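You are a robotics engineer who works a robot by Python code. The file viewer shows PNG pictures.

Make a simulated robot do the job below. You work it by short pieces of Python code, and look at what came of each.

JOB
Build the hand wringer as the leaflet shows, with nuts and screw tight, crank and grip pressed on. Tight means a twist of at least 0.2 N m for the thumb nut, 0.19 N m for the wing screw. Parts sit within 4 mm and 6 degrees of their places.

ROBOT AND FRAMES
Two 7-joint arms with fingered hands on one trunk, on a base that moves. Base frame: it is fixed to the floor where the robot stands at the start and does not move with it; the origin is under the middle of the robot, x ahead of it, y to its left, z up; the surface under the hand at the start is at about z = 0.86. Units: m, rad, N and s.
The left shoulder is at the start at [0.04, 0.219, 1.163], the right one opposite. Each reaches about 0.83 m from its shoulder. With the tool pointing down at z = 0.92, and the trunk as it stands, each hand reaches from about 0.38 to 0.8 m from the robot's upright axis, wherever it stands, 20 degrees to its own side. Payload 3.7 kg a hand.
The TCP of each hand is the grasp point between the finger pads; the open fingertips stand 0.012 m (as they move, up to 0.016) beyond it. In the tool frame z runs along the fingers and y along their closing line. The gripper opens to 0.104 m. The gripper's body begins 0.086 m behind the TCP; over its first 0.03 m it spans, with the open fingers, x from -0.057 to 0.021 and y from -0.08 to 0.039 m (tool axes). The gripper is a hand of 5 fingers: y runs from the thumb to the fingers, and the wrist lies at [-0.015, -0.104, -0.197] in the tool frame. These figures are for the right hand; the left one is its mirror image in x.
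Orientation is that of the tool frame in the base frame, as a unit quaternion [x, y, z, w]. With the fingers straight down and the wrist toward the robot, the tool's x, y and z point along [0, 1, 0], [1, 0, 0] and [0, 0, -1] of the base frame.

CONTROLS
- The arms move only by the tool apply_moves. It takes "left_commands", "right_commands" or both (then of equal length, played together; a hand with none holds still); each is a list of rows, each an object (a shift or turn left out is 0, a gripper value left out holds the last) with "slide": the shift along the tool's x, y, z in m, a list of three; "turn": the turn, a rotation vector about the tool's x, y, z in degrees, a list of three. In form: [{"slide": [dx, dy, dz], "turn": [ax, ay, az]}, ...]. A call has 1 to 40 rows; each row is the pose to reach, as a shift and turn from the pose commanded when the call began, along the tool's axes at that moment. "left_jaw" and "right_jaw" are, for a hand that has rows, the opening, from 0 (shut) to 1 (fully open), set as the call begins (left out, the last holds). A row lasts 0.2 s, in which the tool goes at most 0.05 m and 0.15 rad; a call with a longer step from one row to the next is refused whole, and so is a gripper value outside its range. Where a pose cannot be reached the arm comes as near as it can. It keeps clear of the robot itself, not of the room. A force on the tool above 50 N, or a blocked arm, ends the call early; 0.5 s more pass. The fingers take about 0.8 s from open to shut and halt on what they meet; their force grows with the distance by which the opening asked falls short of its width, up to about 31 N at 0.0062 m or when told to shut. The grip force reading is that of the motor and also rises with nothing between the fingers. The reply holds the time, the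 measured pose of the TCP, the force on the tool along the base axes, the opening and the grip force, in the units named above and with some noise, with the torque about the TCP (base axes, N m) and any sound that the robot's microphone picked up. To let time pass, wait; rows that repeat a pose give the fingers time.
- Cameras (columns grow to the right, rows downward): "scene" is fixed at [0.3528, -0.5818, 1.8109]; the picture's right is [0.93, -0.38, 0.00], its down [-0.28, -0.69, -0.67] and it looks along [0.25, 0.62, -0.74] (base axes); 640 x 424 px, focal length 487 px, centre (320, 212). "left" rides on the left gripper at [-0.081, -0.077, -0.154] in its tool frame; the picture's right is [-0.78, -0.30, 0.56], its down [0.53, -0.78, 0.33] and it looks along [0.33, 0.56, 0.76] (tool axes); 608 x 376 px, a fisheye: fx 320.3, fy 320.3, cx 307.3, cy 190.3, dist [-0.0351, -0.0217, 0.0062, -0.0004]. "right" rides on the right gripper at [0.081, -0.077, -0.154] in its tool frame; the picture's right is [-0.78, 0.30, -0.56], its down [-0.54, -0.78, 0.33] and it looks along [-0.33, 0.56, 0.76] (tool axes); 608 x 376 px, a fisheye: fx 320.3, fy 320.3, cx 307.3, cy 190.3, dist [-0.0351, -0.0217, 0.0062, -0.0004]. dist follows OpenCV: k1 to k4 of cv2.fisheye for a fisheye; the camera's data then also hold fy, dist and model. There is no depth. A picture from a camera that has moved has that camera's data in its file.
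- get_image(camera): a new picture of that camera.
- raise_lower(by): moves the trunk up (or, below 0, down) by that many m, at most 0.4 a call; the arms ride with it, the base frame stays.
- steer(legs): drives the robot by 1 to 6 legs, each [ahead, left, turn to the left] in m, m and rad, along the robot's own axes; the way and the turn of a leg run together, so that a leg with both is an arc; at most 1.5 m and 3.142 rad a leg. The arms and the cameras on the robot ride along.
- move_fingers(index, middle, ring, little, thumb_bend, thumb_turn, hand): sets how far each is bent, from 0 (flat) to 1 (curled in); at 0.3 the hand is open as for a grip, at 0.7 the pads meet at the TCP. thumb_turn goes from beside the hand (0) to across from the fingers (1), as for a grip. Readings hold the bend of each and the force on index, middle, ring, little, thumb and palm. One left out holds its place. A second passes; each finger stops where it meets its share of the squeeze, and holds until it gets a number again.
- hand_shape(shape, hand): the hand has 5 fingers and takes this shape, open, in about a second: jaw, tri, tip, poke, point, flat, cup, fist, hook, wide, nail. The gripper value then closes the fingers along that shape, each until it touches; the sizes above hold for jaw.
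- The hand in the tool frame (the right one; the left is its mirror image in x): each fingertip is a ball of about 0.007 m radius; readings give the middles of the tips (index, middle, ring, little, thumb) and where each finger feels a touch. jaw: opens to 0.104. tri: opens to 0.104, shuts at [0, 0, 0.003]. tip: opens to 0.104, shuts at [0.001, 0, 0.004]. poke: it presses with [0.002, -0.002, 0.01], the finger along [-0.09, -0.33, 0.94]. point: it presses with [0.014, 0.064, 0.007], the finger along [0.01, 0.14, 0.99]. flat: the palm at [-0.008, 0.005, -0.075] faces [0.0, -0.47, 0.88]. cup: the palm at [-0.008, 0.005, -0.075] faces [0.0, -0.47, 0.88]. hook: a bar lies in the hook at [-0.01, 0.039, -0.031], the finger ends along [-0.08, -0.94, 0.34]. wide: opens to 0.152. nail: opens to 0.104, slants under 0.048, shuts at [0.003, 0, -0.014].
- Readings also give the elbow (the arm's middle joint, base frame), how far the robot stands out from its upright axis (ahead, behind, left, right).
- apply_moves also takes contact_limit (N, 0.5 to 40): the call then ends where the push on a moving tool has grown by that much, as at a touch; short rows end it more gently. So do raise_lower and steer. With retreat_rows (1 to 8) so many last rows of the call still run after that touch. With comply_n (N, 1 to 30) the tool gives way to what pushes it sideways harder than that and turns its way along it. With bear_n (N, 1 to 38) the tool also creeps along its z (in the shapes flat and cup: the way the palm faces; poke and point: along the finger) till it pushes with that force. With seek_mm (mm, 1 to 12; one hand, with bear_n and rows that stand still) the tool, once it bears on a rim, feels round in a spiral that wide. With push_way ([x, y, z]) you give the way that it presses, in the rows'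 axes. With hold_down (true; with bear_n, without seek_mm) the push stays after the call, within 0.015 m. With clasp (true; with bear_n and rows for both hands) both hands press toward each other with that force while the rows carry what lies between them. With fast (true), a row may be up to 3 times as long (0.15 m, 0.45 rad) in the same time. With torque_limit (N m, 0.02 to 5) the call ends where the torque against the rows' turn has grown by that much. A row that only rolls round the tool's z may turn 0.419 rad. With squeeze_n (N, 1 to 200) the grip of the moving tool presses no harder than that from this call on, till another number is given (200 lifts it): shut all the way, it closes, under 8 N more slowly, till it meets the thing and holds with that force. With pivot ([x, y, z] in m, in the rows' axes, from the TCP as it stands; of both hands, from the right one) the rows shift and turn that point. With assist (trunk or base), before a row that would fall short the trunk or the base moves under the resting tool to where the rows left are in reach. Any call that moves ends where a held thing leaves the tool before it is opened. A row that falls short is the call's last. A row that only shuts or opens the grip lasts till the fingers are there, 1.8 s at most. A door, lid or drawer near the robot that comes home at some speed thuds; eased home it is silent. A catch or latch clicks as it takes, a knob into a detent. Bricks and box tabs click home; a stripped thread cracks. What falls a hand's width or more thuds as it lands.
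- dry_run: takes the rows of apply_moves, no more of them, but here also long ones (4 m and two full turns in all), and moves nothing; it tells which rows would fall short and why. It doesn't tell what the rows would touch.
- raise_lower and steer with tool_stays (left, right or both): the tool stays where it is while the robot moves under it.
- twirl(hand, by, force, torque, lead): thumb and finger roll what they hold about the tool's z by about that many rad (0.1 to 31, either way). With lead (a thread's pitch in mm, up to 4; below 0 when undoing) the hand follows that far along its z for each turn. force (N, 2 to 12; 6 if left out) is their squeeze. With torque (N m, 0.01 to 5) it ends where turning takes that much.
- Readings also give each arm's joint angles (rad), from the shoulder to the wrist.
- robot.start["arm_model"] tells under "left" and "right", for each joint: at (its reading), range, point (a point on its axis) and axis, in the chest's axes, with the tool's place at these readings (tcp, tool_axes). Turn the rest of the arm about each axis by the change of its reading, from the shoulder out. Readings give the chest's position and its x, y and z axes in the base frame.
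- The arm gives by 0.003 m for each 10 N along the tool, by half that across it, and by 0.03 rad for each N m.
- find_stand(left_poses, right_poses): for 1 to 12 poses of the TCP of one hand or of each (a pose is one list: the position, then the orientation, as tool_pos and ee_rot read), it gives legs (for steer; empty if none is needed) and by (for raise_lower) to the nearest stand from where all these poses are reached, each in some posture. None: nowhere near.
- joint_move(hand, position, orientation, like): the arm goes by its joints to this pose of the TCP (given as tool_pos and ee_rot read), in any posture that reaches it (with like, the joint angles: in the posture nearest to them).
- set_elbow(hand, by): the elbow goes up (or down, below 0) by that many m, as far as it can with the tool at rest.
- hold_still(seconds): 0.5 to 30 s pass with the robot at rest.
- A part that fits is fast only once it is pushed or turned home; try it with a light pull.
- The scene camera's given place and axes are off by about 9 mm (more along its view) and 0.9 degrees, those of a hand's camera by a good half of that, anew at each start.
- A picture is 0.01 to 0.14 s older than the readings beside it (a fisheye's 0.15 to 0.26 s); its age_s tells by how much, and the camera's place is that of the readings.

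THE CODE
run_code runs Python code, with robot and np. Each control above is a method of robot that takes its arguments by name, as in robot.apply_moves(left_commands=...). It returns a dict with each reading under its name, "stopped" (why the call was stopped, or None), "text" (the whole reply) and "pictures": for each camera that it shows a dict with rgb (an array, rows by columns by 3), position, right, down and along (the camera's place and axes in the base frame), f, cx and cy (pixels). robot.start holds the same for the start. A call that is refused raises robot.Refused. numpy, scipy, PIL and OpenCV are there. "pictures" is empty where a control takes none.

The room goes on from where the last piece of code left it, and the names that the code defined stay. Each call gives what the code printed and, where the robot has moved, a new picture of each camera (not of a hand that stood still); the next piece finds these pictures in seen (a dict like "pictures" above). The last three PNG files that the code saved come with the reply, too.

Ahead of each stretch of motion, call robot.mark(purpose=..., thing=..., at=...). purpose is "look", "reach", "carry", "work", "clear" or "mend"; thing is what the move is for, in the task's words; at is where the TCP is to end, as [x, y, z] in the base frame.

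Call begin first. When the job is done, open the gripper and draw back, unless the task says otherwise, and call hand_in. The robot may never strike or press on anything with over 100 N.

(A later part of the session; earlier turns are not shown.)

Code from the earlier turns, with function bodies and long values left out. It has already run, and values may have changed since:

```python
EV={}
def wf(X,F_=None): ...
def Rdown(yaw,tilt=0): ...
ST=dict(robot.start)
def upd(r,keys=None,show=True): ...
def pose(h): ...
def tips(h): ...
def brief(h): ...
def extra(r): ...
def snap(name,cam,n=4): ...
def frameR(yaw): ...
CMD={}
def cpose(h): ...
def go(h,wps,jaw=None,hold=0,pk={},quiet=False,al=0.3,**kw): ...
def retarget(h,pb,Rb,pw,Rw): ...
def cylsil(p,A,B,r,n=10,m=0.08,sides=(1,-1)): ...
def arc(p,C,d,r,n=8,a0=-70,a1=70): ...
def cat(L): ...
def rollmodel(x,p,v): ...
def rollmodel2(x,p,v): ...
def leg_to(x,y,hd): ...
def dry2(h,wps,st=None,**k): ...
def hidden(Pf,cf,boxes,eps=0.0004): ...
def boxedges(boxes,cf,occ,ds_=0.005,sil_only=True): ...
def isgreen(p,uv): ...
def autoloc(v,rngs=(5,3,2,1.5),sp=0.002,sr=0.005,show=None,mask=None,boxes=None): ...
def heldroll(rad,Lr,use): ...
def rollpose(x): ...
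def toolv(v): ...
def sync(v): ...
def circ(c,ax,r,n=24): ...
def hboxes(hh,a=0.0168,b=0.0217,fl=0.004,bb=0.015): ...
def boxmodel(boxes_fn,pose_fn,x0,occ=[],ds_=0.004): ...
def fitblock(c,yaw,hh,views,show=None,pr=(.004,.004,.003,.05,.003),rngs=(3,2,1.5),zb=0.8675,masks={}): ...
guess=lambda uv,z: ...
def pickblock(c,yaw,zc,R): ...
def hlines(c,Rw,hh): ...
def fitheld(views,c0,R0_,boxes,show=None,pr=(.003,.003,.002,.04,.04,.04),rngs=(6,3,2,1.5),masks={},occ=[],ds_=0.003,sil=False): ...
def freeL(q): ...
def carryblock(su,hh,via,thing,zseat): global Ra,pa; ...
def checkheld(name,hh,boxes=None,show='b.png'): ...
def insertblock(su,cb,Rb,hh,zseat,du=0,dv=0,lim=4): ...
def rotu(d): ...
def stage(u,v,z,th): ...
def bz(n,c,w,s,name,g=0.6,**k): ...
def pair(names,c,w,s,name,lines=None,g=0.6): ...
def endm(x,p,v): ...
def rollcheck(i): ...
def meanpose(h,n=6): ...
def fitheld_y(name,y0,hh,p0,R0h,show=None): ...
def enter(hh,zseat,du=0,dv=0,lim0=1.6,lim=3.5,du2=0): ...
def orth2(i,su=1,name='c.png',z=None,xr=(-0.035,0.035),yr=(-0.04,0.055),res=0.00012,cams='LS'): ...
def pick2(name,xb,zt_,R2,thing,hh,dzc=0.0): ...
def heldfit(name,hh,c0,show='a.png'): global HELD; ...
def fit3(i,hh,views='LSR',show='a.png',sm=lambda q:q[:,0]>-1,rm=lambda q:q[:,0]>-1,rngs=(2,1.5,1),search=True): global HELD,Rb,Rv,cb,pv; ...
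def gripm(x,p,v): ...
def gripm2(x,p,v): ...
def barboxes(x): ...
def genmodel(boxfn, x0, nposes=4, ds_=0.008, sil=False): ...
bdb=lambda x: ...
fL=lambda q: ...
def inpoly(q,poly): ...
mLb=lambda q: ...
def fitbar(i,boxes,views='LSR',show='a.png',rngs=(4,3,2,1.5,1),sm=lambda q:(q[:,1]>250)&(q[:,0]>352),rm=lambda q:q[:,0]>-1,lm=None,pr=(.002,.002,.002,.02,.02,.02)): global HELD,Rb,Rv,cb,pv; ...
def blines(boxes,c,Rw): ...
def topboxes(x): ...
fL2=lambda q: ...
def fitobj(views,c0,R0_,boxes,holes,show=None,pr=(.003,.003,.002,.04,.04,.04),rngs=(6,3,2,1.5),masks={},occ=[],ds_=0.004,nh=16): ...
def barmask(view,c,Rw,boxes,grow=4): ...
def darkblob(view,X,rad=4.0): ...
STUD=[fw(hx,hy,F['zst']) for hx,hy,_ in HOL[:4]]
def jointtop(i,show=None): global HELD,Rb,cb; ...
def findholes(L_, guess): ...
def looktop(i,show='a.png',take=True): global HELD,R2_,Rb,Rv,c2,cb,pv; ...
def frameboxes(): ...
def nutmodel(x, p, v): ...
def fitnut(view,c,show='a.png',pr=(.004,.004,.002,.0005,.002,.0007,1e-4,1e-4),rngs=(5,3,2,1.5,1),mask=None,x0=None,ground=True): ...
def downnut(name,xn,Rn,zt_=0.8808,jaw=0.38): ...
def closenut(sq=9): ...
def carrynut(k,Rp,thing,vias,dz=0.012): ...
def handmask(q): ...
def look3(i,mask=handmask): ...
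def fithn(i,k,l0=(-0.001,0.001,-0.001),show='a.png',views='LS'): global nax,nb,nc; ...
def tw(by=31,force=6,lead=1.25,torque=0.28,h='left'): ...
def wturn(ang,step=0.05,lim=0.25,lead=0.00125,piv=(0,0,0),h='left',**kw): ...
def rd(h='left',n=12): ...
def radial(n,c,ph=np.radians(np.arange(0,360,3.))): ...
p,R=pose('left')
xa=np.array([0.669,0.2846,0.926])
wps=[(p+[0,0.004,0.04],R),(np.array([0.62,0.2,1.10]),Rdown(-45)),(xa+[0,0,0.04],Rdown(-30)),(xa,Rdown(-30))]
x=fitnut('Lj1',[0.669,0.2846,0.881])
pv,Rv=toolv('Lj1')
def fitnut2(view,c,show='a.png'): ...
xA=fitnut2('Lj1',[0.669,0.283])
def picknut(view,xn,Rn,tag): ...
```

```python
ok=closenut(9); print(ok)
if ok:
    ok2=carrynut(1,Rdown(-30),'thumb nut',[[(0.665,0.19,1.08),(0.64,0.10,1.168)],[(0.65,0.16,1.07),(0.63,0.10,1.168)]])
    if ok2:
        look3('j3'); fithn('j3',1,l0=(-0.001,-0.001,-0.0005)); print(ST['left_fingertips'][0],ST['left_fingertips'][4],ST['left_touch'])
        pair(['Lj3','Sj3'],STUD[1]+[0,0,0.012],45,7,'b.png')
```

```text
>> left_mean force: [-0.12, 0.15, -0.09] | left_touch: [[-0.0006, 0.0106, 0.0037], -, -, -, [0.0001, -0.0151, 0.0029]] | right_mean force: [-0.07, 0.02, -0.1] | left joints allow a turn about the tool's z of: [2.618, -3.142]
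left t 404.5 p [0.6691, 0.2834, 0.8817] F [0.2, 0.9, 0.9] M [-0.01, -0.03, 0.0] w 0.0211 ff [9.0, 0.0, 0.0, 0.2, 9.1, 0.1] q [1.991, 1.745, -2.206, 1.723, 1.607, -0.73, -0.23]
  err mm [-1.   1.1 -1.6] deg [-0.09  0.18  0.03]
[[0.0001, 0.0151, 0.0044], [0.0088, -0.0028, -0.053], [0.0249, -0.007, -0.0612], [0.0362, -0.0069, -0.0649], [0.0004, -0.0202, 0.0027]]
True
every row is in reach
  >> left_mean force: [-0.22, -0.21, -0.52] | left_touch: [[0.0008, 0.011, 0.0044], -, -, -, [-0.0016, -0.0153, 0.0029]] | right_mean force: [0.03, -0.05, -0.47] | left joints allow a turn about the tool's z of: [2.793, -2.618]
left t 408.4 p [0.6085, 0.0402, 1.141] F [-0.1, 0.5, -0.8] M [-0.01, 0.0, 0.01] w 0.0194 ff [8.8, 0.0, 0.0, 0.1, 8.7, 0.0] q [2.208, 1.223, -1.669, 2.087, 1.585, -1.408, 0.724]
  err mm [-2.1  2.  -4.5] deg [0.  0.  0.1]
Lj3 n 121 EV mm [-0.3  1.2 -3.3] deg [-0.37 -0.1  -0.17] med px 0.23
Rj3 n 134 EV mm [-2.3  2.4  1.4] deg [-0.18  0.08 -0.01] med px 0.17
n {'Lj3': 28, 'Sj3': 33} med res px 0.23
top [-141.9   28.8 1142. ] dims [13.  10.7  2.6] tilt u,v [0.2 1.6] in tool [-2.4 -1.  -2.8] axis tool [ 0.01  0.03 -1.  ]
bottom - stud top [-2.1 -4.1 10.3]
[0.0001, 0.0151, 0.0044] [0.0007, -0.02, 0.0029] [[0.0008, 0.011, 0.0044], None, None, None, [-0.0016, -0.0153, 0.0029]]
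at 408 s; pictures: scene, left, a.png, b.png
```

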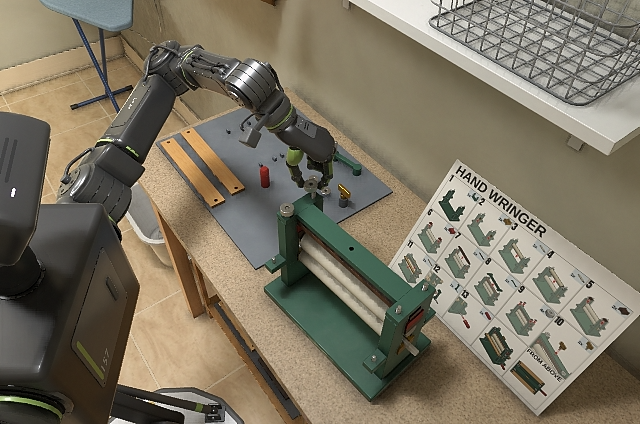

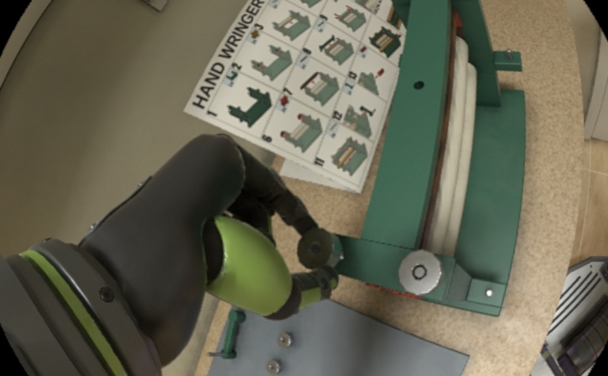

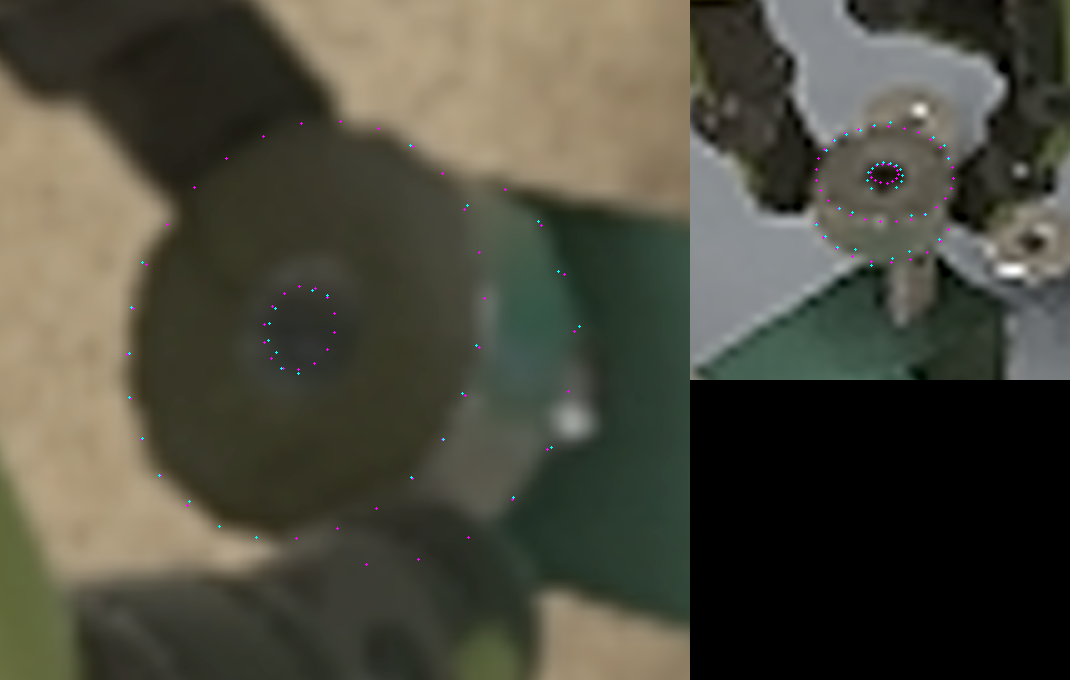

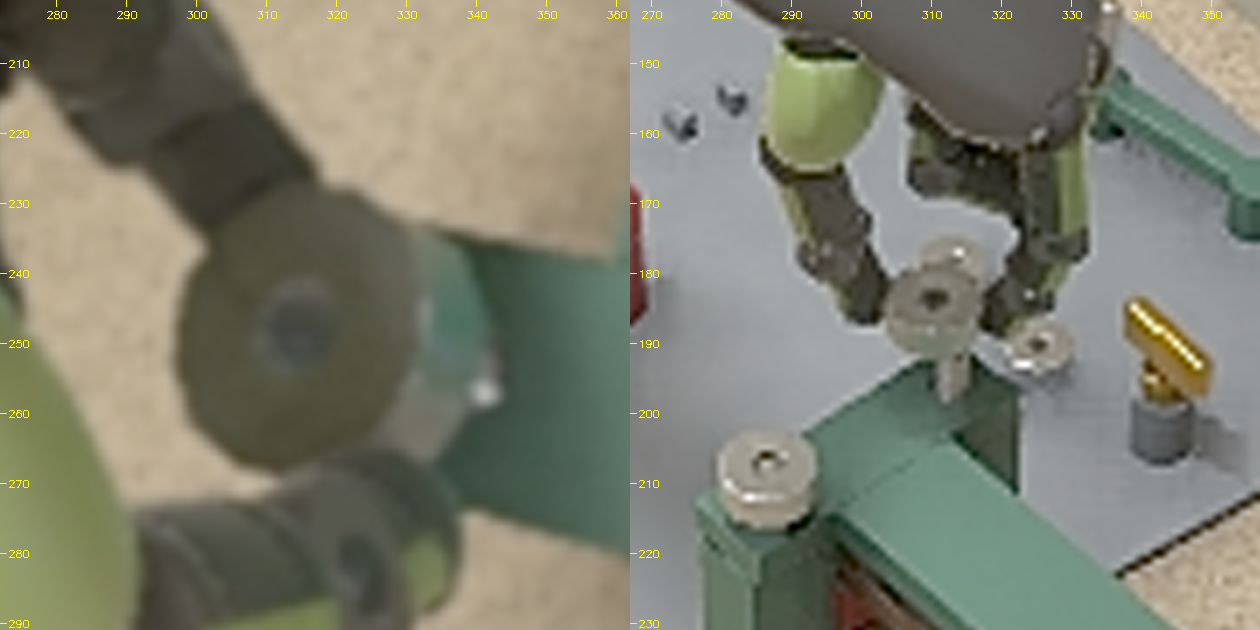

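```python
def nudge(k,dz,hold=2,gain=1.0,**kw):
    p,R=cpose('left'); d=STUD[k]-nb; d[2]=0
    return go('left',[(p+gain*d+[0,0,dz],R)],pk=dict(vmax=0.003),hold=hold,al=0,**kw)
nudge(1,-0.002)
look3('j4'); fithn('j4',1,l0=(-0.002,-0.001,-0.0025))
pair(['Lj4','Sj4'],STUD[1]+[0,0,0.012],45,7,'b.png')
```

```text
>> left_mean force: [-0.03, 0.26, -0.56] | left_touch: [[0.0, 0.0114, 0.0043], -, -, -, [0.0001, -0.0143, 0.0032]] | right_mean force: [0.35, -0.01, 0.25] | left joints allow a turn about the tool's z of: [2.793, -2.618]
left t 409.7 p [0.6133, 0.0388, 1.1404] F [-0.3, -0.2, -0.7] M [-0.02, -0.04, 0.01] w 0.0194 ff [8.6, 0.0, 0.0, 0.0, 8.8, 0.1] q [2.199, 1.22, -1.67, 2.073, 1.58, -1.4, 0.714]
  err mm [ 0.2 -0.7  1.4] deg [ 0.2   0.11 -0.1 ]
Lj4 n 127 EV mm [-1.   1.3 -2.8] deg [-0.41 -0.11 -0.39] med px 0.29
Rj4 n 137 EV mm [-3.   2.1  1.9] deg [-0.19  0.15 -0.05] med px 0.2
n {'Lj4': 31, 'Sj4': 36} med res px 0.19
top [-140.2   33.7 1140.5] dims [12.9 10.6  2.7] tilt u,v [1.8 1.7] in tool [-2.3 -0.8 -2.4] axis tool [-0.    0.05 -1.  ]
bottom - stud top [-0.7  0.8  8.9]
at 410 s; pictures: scene, left, a.png, b.png
```

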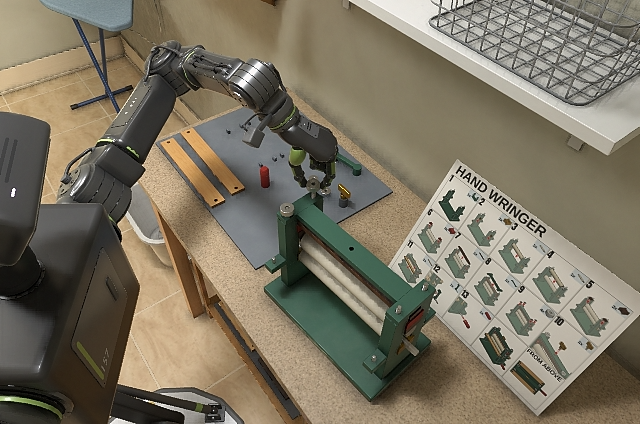

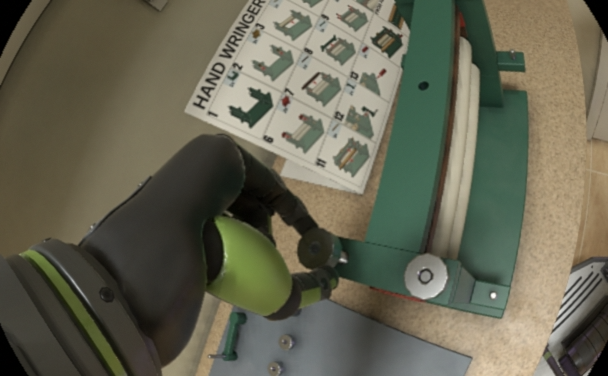

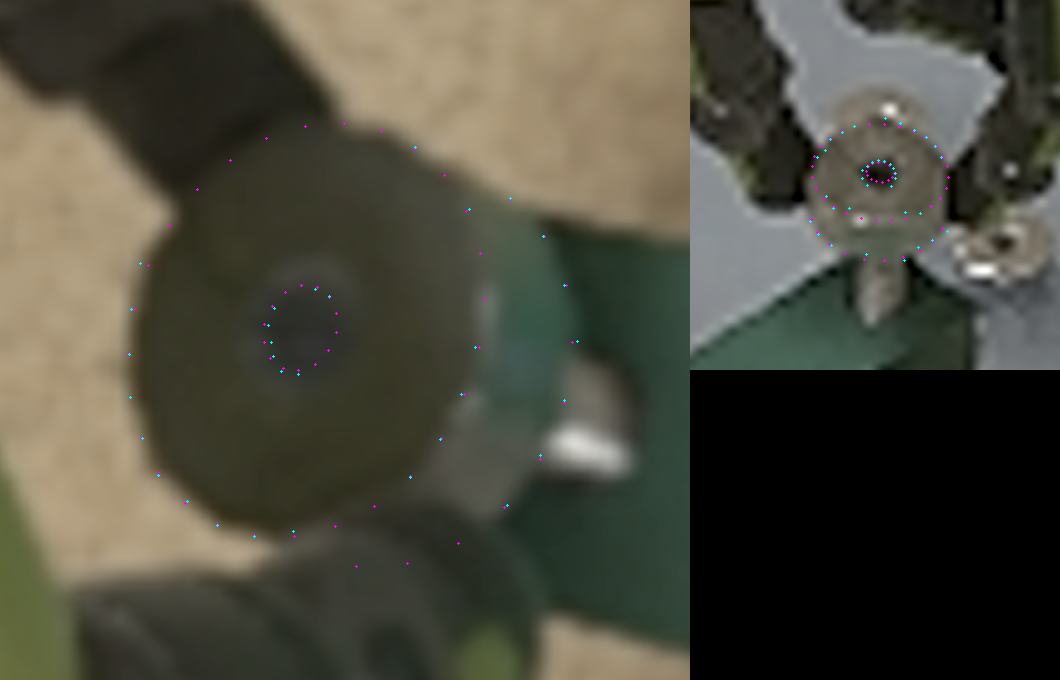

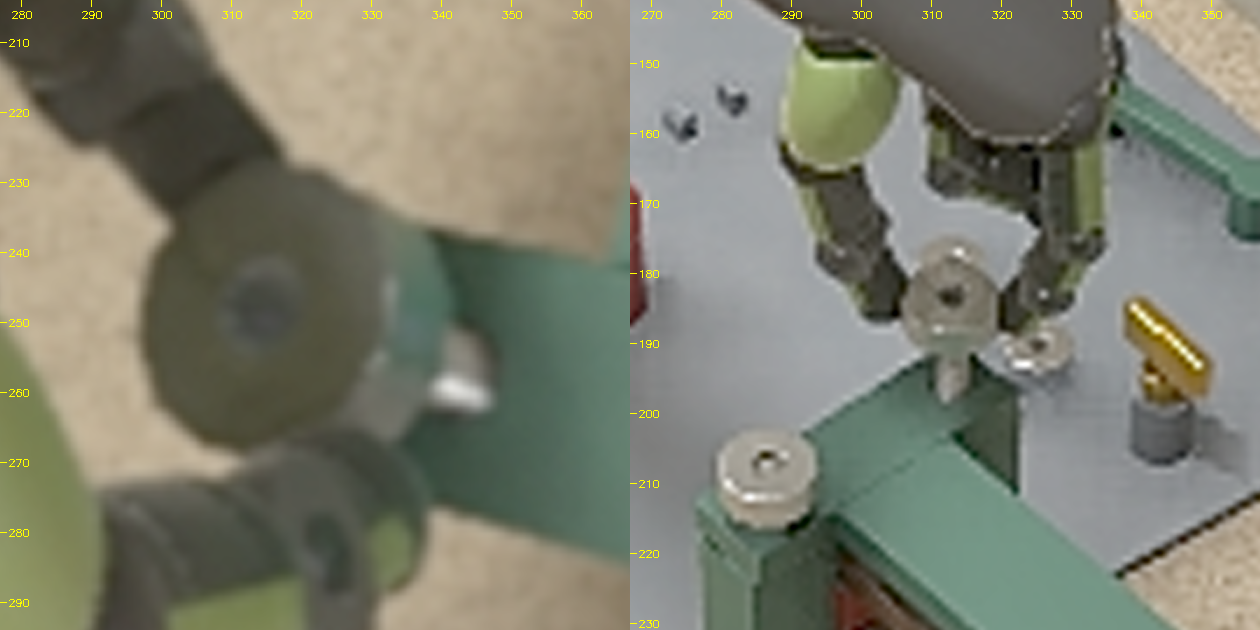

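```python
def lowernut(k,dz=-0.020,lim=1.6,gain=0.7):
    p,R=cpose('left'); d=STUD[k]-nb; d[2]=0
    return go('left',[(p+gain*d+[0,0,-0.003],R),(p+gain*d+[0,0,dz],R)],pk=dict(vmax=0.002,blend=0,ease=False),hold=2,al=0,contact_limit=lim)
r=lowernut(1)
look3('j5'); fithn('j5',1,l0=(-0.002,-0.001,-0.0025)); print(ST['left_touch'])
pair(['Lj5','Sj5'],STUD[1]+[0,0,0.002],45,7,'b.png')
```

```text
STOPPED: stopped in row 6 (left hand): the force on the tool changed by as much as was asked; the commanded pose now lies on the row's line, as far along as the tool got
  >> left_touch: [[0.0003, 0.0107, 0.0033], -, -, -, [-0.0007, -0.015, 0.0024]] | left joints allow a turn about the tool's z of: [3.142, -2.618] | stopped in row 6 (left hand): the force on the tool changed by as much as was asked; the commanded pose now lies on the row's line, as far along as the tool got
left t 411.5 p [0.614, 0.0383, 1.1341] F [-0.1, 0.3, -0.6] M [-0.05, -0.02, -0.01] w 0.0194 ff [9.1, 0.0, 0.0, 0.0, 8.6, 0.0] q [2.183, 1.225, -1.674, 2.089, 1.564, -1.388, 0.724]
  err mm [ 1.3 -0.6 15.1] deg [ 0.1   0.06 -0.1 ]
Lj5 n 122 EV mm [-0.5  0.8 -2.9] deg [-0.3  -0.1  -0.17] med px 0.3
Rj5 n 134 EV mm [-2.9  1.9  0.8] deg [-0.1   0.1  -0.02] med px 0.18
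n {'Lj5': 28, 'Sj5': 35} med res px 0.22
top [-138.6   33.1 1133.5] dims [12.9 10.7  4.5] tilt u,v [2.5 1.3] in tool [-2.4 -0.7 -2.8] axis tool [-0.01  0.05 -1.  ]
bottom - stud top [0.7 0.3 1.8]
[[0.0003, 0.0107, 0.0033], None, None, None, [-0.0007, -0.015, 0.0024]]
at 411 s; pictures: scene, left, a.png, b.png
```

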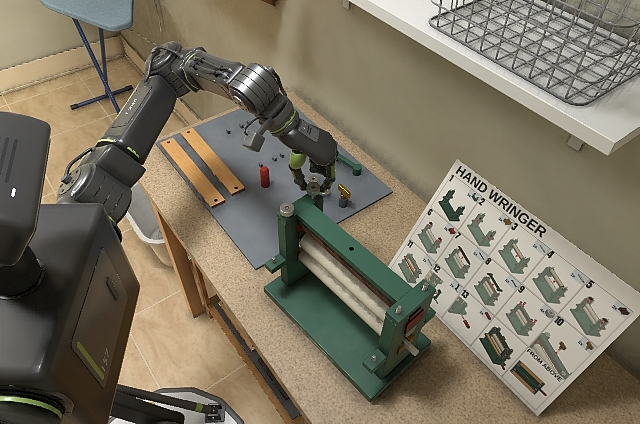

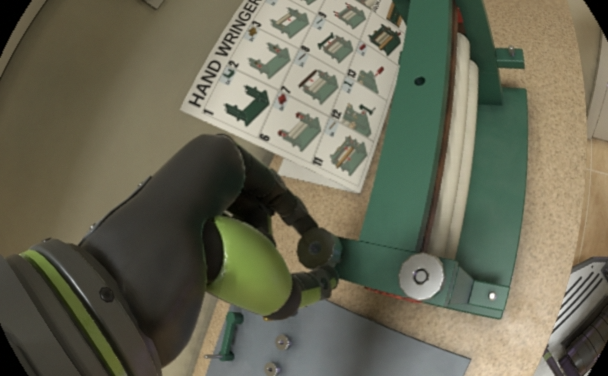

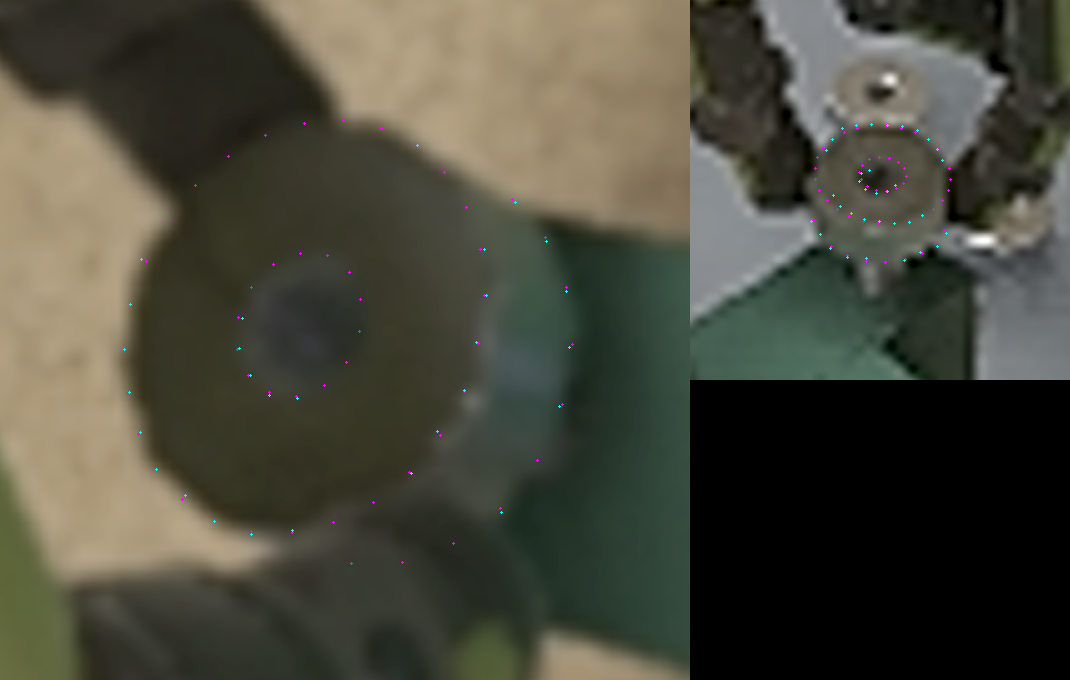

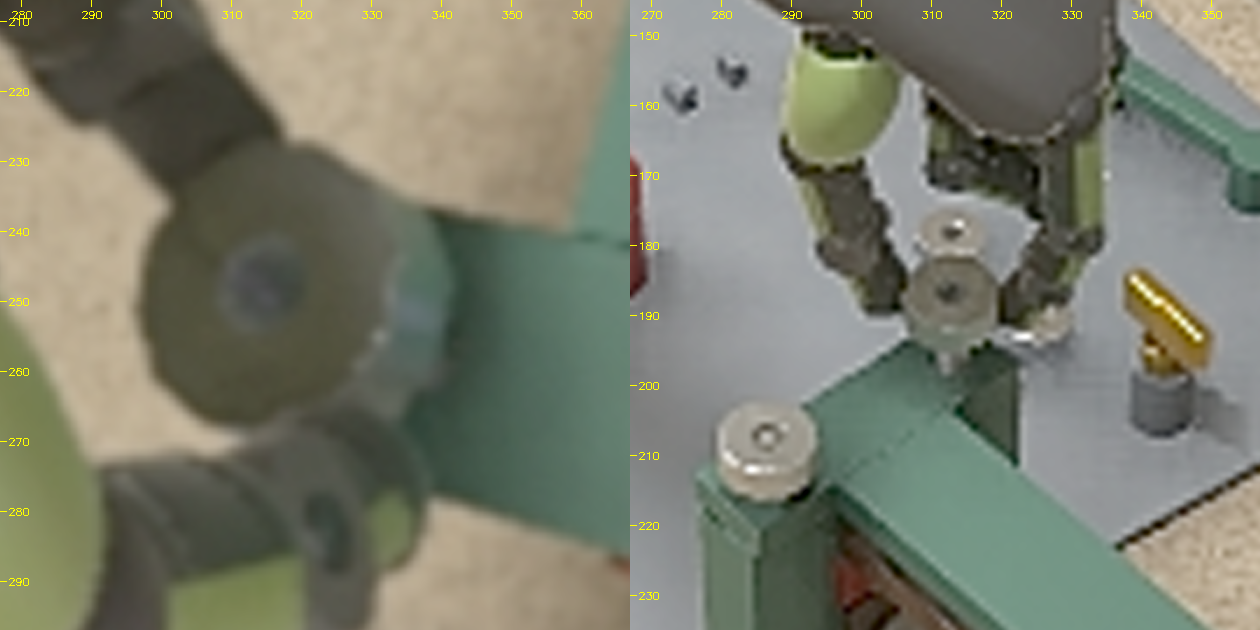

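```python
p,R=cpose('left'); d=STUD[1]-nb; d[2]=0
r=go('left',[(p+d+[0,0,-0.001],R),(p+d+[0,0,-0.012],R)],pk=dict(vmax=0.0015,blend=0,ease=False),hold=2,al=0,contact_limit=2.5)
look3('j6'); fithn('j6',1,l0=(-0.002,-0.001,-0.0025)); print(ST['left_touch'])
pair(['Lj6','Sj6'],STUD[1]+[0,0,0.002],45,7,'b.png')
```

```text
STOPPED: stopped in row 9 (left hand): the force on the tool changed by as much as was asked; the commanded pose now lies on the row's line, as far along as the tool got
  >> left_touch: [[-0.0003, 0.012, 0.0048], -, -, -, [-0.0005, -0.0144, 0.0025]] | left joints allow a turn about the tool's z of: [3.316, -2.618] | stopped in row 9 (left hand): the force on the tool changed by as much as was asked; the commanded pose now lies on the row's line, as far along as the tool got
left t 413.8 p [0.6146, 0.0393, 1.1238] F [2.9, -0.8, -0.9] M [0.02, -0.01, -0.01] w 0.019 ff [9.9, 0.0, 0.0, 0.0, 7.8, 0.0] q [2.166, 1.239, -1.677, 2.108, 1.546, -1.374, 0.731]
  err mm [1.1 0.4 1.7] deg [-0.  0. -0.]
Lj6 n 119 EV mm [-0.6  1.7 -3. ] deg [-0.38 -0.05 -0.34] med px 0.27
Rj6 n 139 EV mm [-2.6  1.8  0.7] deg [-0.11  0.09 -0.  ] med px 0.17
n {'Lj6': 30, 'Sj6': 35} med res px 0.21
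top [-139.2   34.7 1124.2] dims [13.2  9.8  4. ] tilt u,v [0.8 5.1] in tool [-1.8  0.3 -2.3] axis tool [ 0.05  0.07 -1.  ]
bottom - stud top [ 0.5  1.2 -6.6]
[[-0.0003, 0.012, 0.0048], None, None, None, [-0.0005, -0.0144, 0.0025]]
at 414 s; pictures: scene, left, a.png, b.png
```

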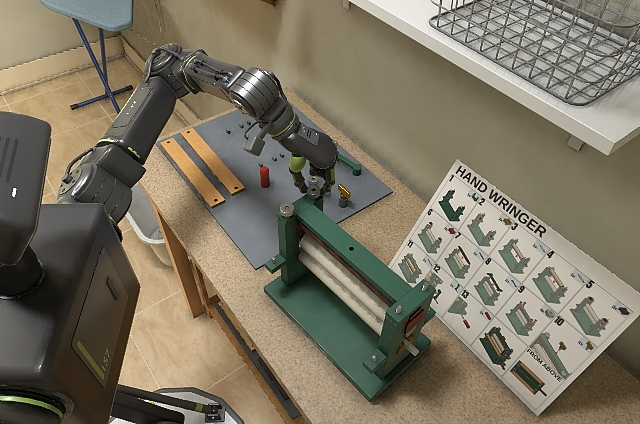

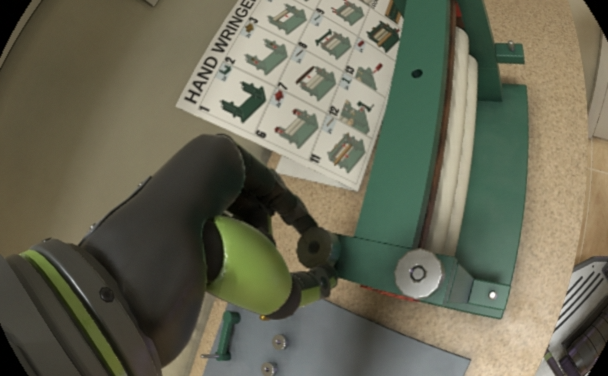

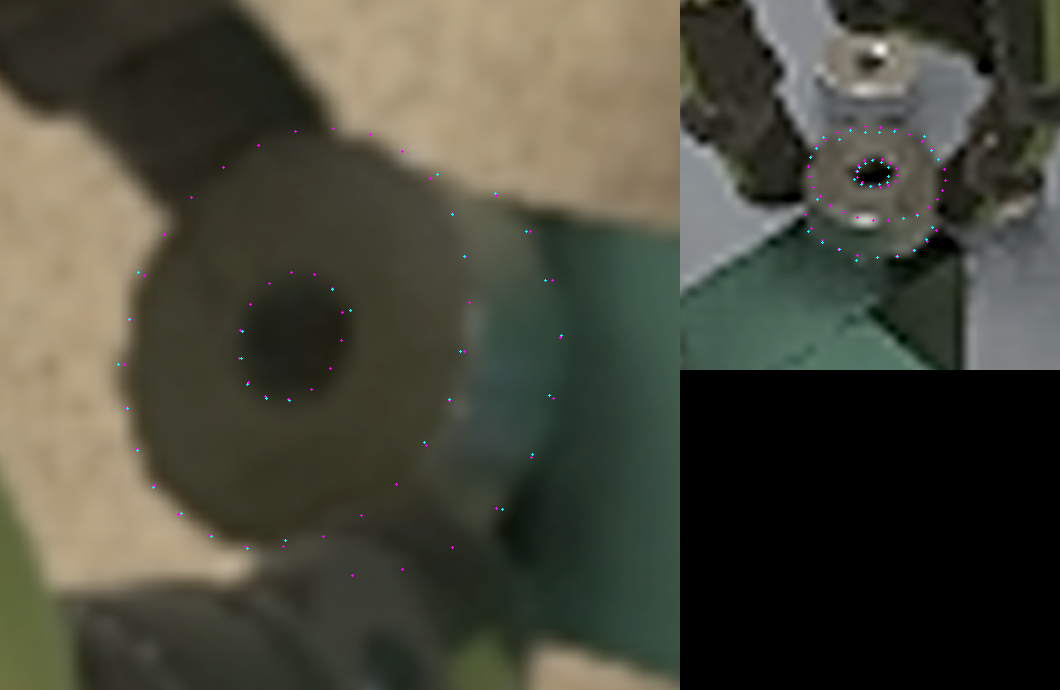

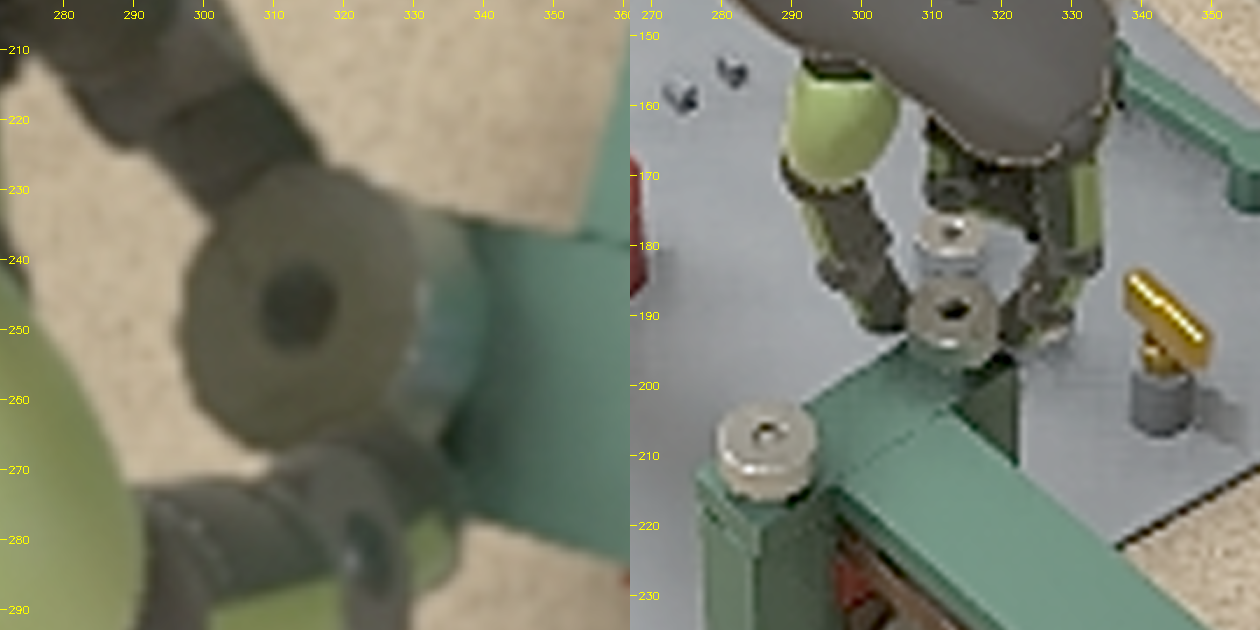

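```python
robot.mark(purpose='work',thing='thumb nut',at=[0.613,0.039,1.12])
p,R=cpose('left')
r=go('left',[(p+R@np.array([-0.0007,0.0018,0]),R)],hold=1,al=0)
r=upd(robot.twirl(hand='left',by=31,force=9,lead=1.25)); CMD.clear(); extra(r); brief('left')
look3('j7'); fithn('j7',1,l0=(-0.001,0,-0.002)); print(ST['left_fingertips'][0],ST['left_fingertips'][4])
pair(['Lj7','Sj7'],STUD[1]+[0,0,0.002],45,7,'b.png')
```

```text
>> left_touch: [[-0.0004, 0.0122, 0.004], -, -, -, [-0.0003, -0.014, 0.0028]] | left joints allow a turn about the tool's z of: [3.316, -2.618]
left t 414.3 p [0.6148, 0.0388, 1.1238] F [0.9, 1.2, -0.9] M [-0.04, 0.02, 0.01] w 0.0186 ff [8.3, 0.0, 0.0, 0.0, 8.8, 0.1] q [2.164, 1.234, -1.677, 2.105, 1.545, -1.372, 0.733]
  err mm [-1.  1.  0.] deg [-0.14 -0.21 -0.  ]
  >> left_mean force: [-0.19, -1.82, -0.02] | right_mean force: [0.06, -0.04, 0.01] | fingers rolled: 19.356 | strokes: 31
left t 507.2 p [0.6134, 0.0231, 1.1217] F [0.3, -0.3, -0.2] M [0.01, 0.01, 0.03] w 0.0504 ff [0.0, 0.0, 0.0, 0.0, 0.0, 0.1] q [1.637, 0.827, -1.134, 1.344, 2.218, -2.012, -1.367]
numpy/_core/fromnumeric.py:3860: RuntimeWarning: Mean of empty slice.
  return _methods._mean(a, axis=axis, dtype=dtype,
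numpy/_core/_methods.py:144: RuntimeWarning: invalid value encountered in scalar divide
  ret = ret.dtype.type(ret / rcount)
Lj7 n 0 EV mm [0. 0. 0.] deg [0. 0. 0.] med px nan
Rj7 n 134 EV mm [-3.2  1.8  1.6] deg [-0.14  0.17 -0.03] med px 0.16
n {'Lj7': 0, 'Sj7': 33} med res px 0.17
top [-125.9   35.1 1126.2] dims [21.7 13.2  0. ] tilt u,v [3.4 0.1] in tool [ 0.8 -4.1 -3.6] axis tool [ 0.07  0.01 -1.  ]
bottom - stud top [13.1  2.5 -8. ]
[0.0, 0.0324, 0.0037] [-0.0001, -0.0333, 0.0033]
at 507 s; pictures: scene, left, a.png, b.png
```

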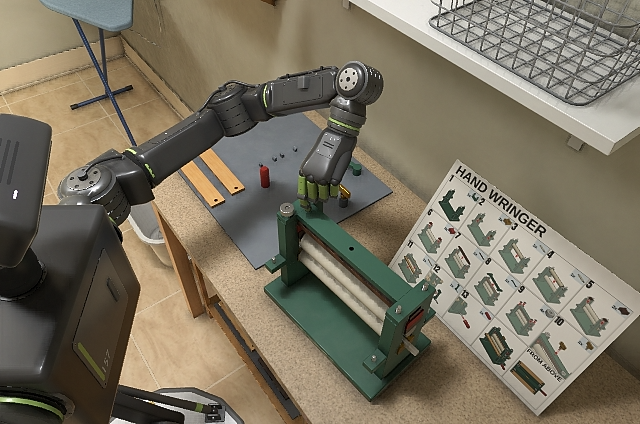

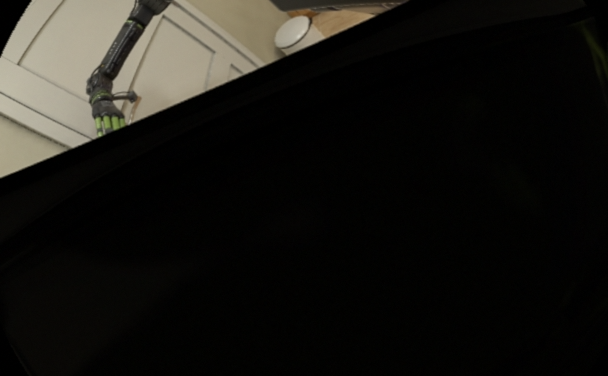

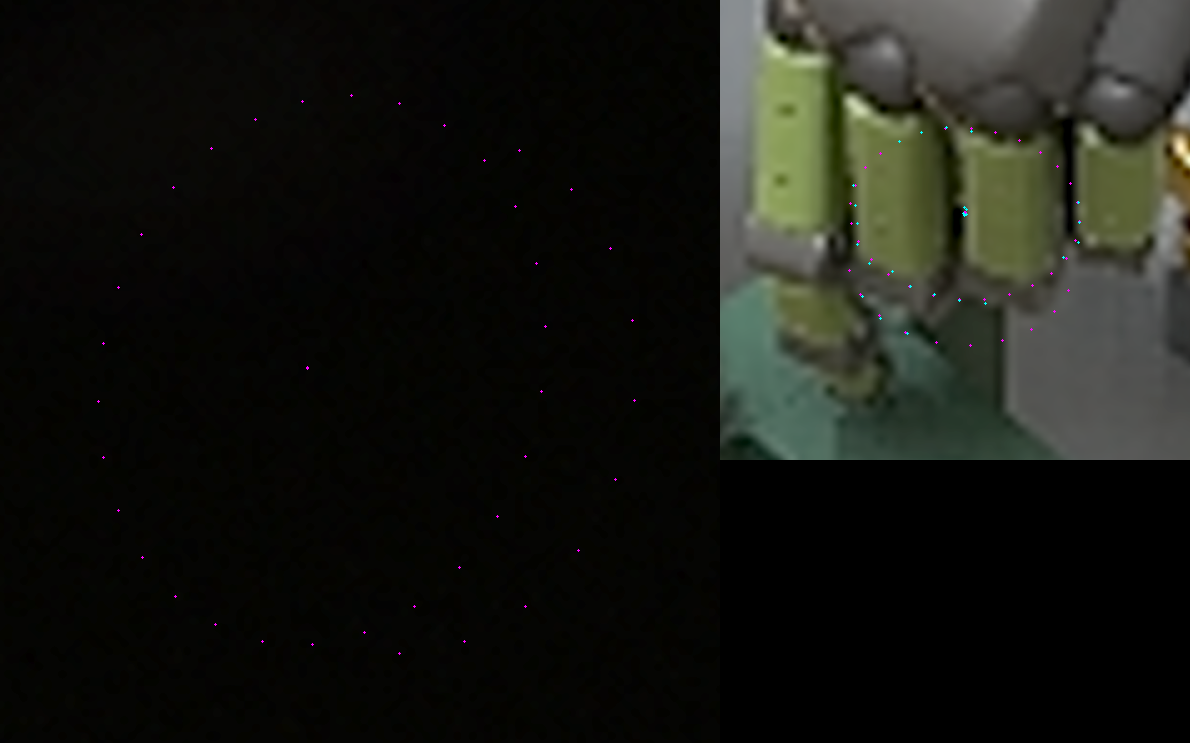

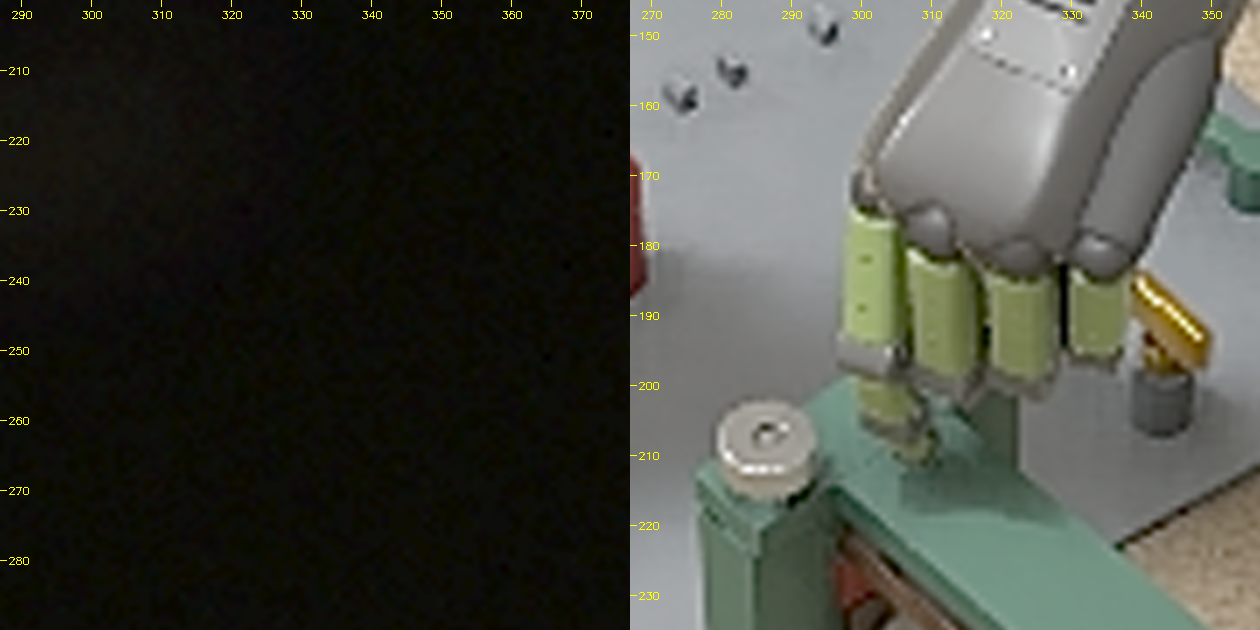

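```python
print(r['text'])
p,R=pose('left'); print(np.round(R,2), np.degrees(np.arctan2(R[1,1],R[0,1])))
print(np.round(wf(tips('left'))*1000,1) if False else [np.round(wf(t)*1000,1) for t in tips('left')])
bz('Rj7',STUD[1],50,8,'a.png')
```

```text
clock: 507.2
left_tool_pos: [0.6134, 0.0231, 1.1217]
left_ee_rot: [0.881, -0.474, 0.007, 0.0]
left_contact_force: [0.3, -0.3, -0.2]
left_mean force: [-0.19, -1.82, -0.02]
left_moment: [0.01, 0.01, 0.03]
left_width: 0.0504
left_gripper_force: 0.2
left_shape: tip
left_bend: [0.51, 0.93, 0.95, 0.96, 0.51, 1.0]
left_finger forces: [0.0, 0.0, 0.0, 0.0, 0.0, 0.1]
left_fingertips: [[0.0, 0.0324, 0.0037], [0.0084, -0.004, -0.0479], [0.0253, -0.0069, -0.0555], [0.0357, -0.0078, -0.0619], [-0.0001, -0.0333, 0.0033]]
left_joint angles: [1.637, 0.827, -1.134, 1.344, 2.218, -2.012, -1.367]
left_elbow: [0.5183, 0.2548, 1.1885]
right_tool_pos: [0.4683, -0.5854, 1.0887]
right_ee_rot: [-0.01, 0.83, 0.006, 0.558]
right_contact_force: [0.4, 0.0, -0.6]
right_mean force: [0.06, -0.04, 0.01]
right_moment: [0.0, 0.02, 0.0]
right_width: 0.0569
right_gripper_force: 0.1
right_shape: fingers
right_bend: [0.48, 0.42, 0.42, 0.42, 0.46, 0.97]
right_finger forces: [0.0, 0.1, 0.0, 0.0, 0.1, 0.0]
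right_fingertips: [[0.0063, 0.0361, 0.004], [-0.0107, 0.0437, 0.0044], [-0.0263, 0.0437, 0.0], [-0.0417, 0.046, -0.0135], [0.0049, -0.0363, 0.0037]]
right_joint angles: [2.133, 1.461, -2.14, 1.564, -0.298, 1.007, 0.426]
right_elbow: [0.0127, -0.5938, 1.1808]
trunk travel left (down, up): [-0.402, 0.069]
robot x, y, heading: [0.1156, -0.0619, -0.355]
stands out: [0.566, 0.344, 0.512, 0.594]
chest position: [0.1199, -0.0657, 1.1628]
chest axes: [[0.9371, -0.3492, -0.0018], [0.3492, 0.9371, 0.0008], [0.0014, -0.0014, 1.0]]
fingers rolled: 19.356
strokes: 31
[[ 0.55 -0.83  0.01]
 [-0.83 -0.55 -0.01]
 [ 0.01 -0.01 -1.  ]] -146.5603813615289
[array([-116.5,   -1. , 1117.8]), array([-118. ,   35.8, 1169.7]), array([-102.4,   42.8, 1177.6]), array([ -92.6,   46.2, 1184.1]), array([-133. ,   62.6, 1118.6])]
at 507 s; pictures: a.png
```

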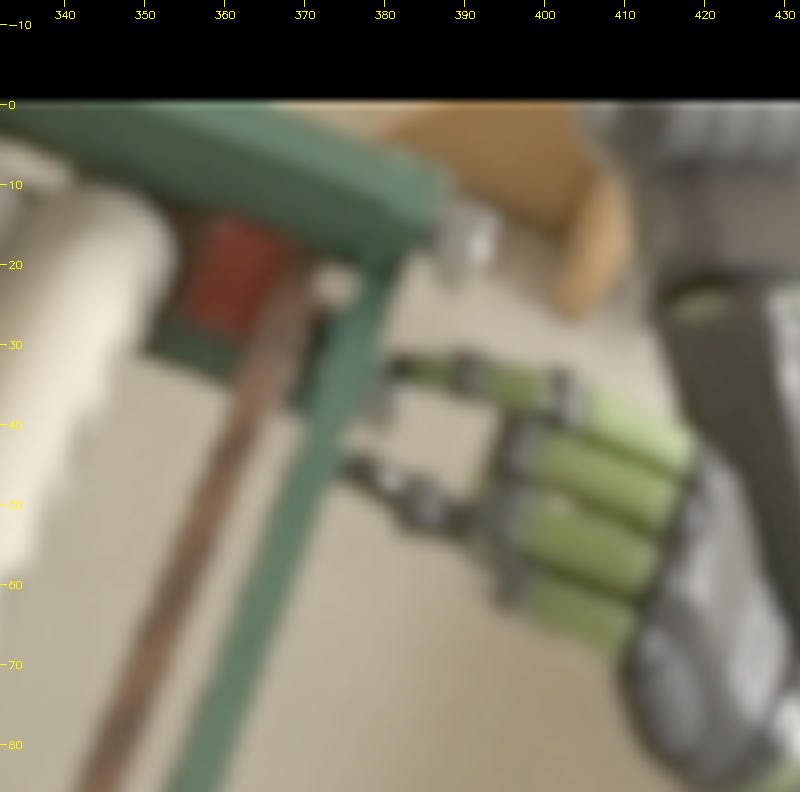

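```python
robot.mark(purpose='work',thing='thumb nut',at=[0.6135,0.039,1.12])
CMD.clear()
wps=[(np.array([0.613,0.038,1.1225]),Rdown(-120)),(np.array([0.613,0.038,1.1215]),Rdown(-15))]
print(dry2('left',wps,wmax=0.14,blend=0.0))
r=go('left',wps,pk=dict(wmax=0.14,blend=0.0),hold=3,al=0,jaw=0.42)
look3('j8'); fithn('j8',1,l0=(-0.001,0,-0.002)); print(ST['left_fingertips'][0],ST['left_fingertips'][4])
pair(['Lj8','Sj8'],STUD[1]+[0,0,0.002],45,7,'b.png')
```

```text
every row is in reach
  >> left_mean force: [-0.13, 0.45, 0.09] | right_mean force: [0.23, 0.06, -0.16] | left joints allow a turn about the tool's z of: [3.491, -2.269]
left t 511.5 p [0.6136, 0.0383, 1.1212] F [0.3, -0.6, -0.4] M [-0.03, 0.01, 0.01] w 0.0434 ff [0.0, 0.0, 0.0, 0.0, 0.1, 0.1] q [1.798, 1.168, -1.26, 2.154, 1.365, -1.639, 1.031]
  err mm [ 0.6  0.3 -0.3] deg [ 0.    0.   -0.27]
Lj8 n 96 EV mm [-2.3 -0.7 -0.6] deg [ 0.04 -0.05 -0.08] med px 0.21
Rj8 n 133 EV mm [-3.2  2.2  1. ] deg [-0.11  0.07 -0.04] med px 0.17
n {'Lj8': 46, 'Sj8': 42} med res px 0.18
top [-138.5   33.3 1122.4] dims [12.9 10.4  4.3] tilt u,v [ 0.6 -1.5] in tool [ 0.  -0.6 -1. ] axis tool [-0.02 -0.01 -1.  ]
bottom - stud top [ 1.2  0.9 -9. ]
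[0.0004, 0.0275, 0.0041] [0.0004, -0.0291, 0.003]
at 512 s; pictures: scene, left, a.png, b.png
```

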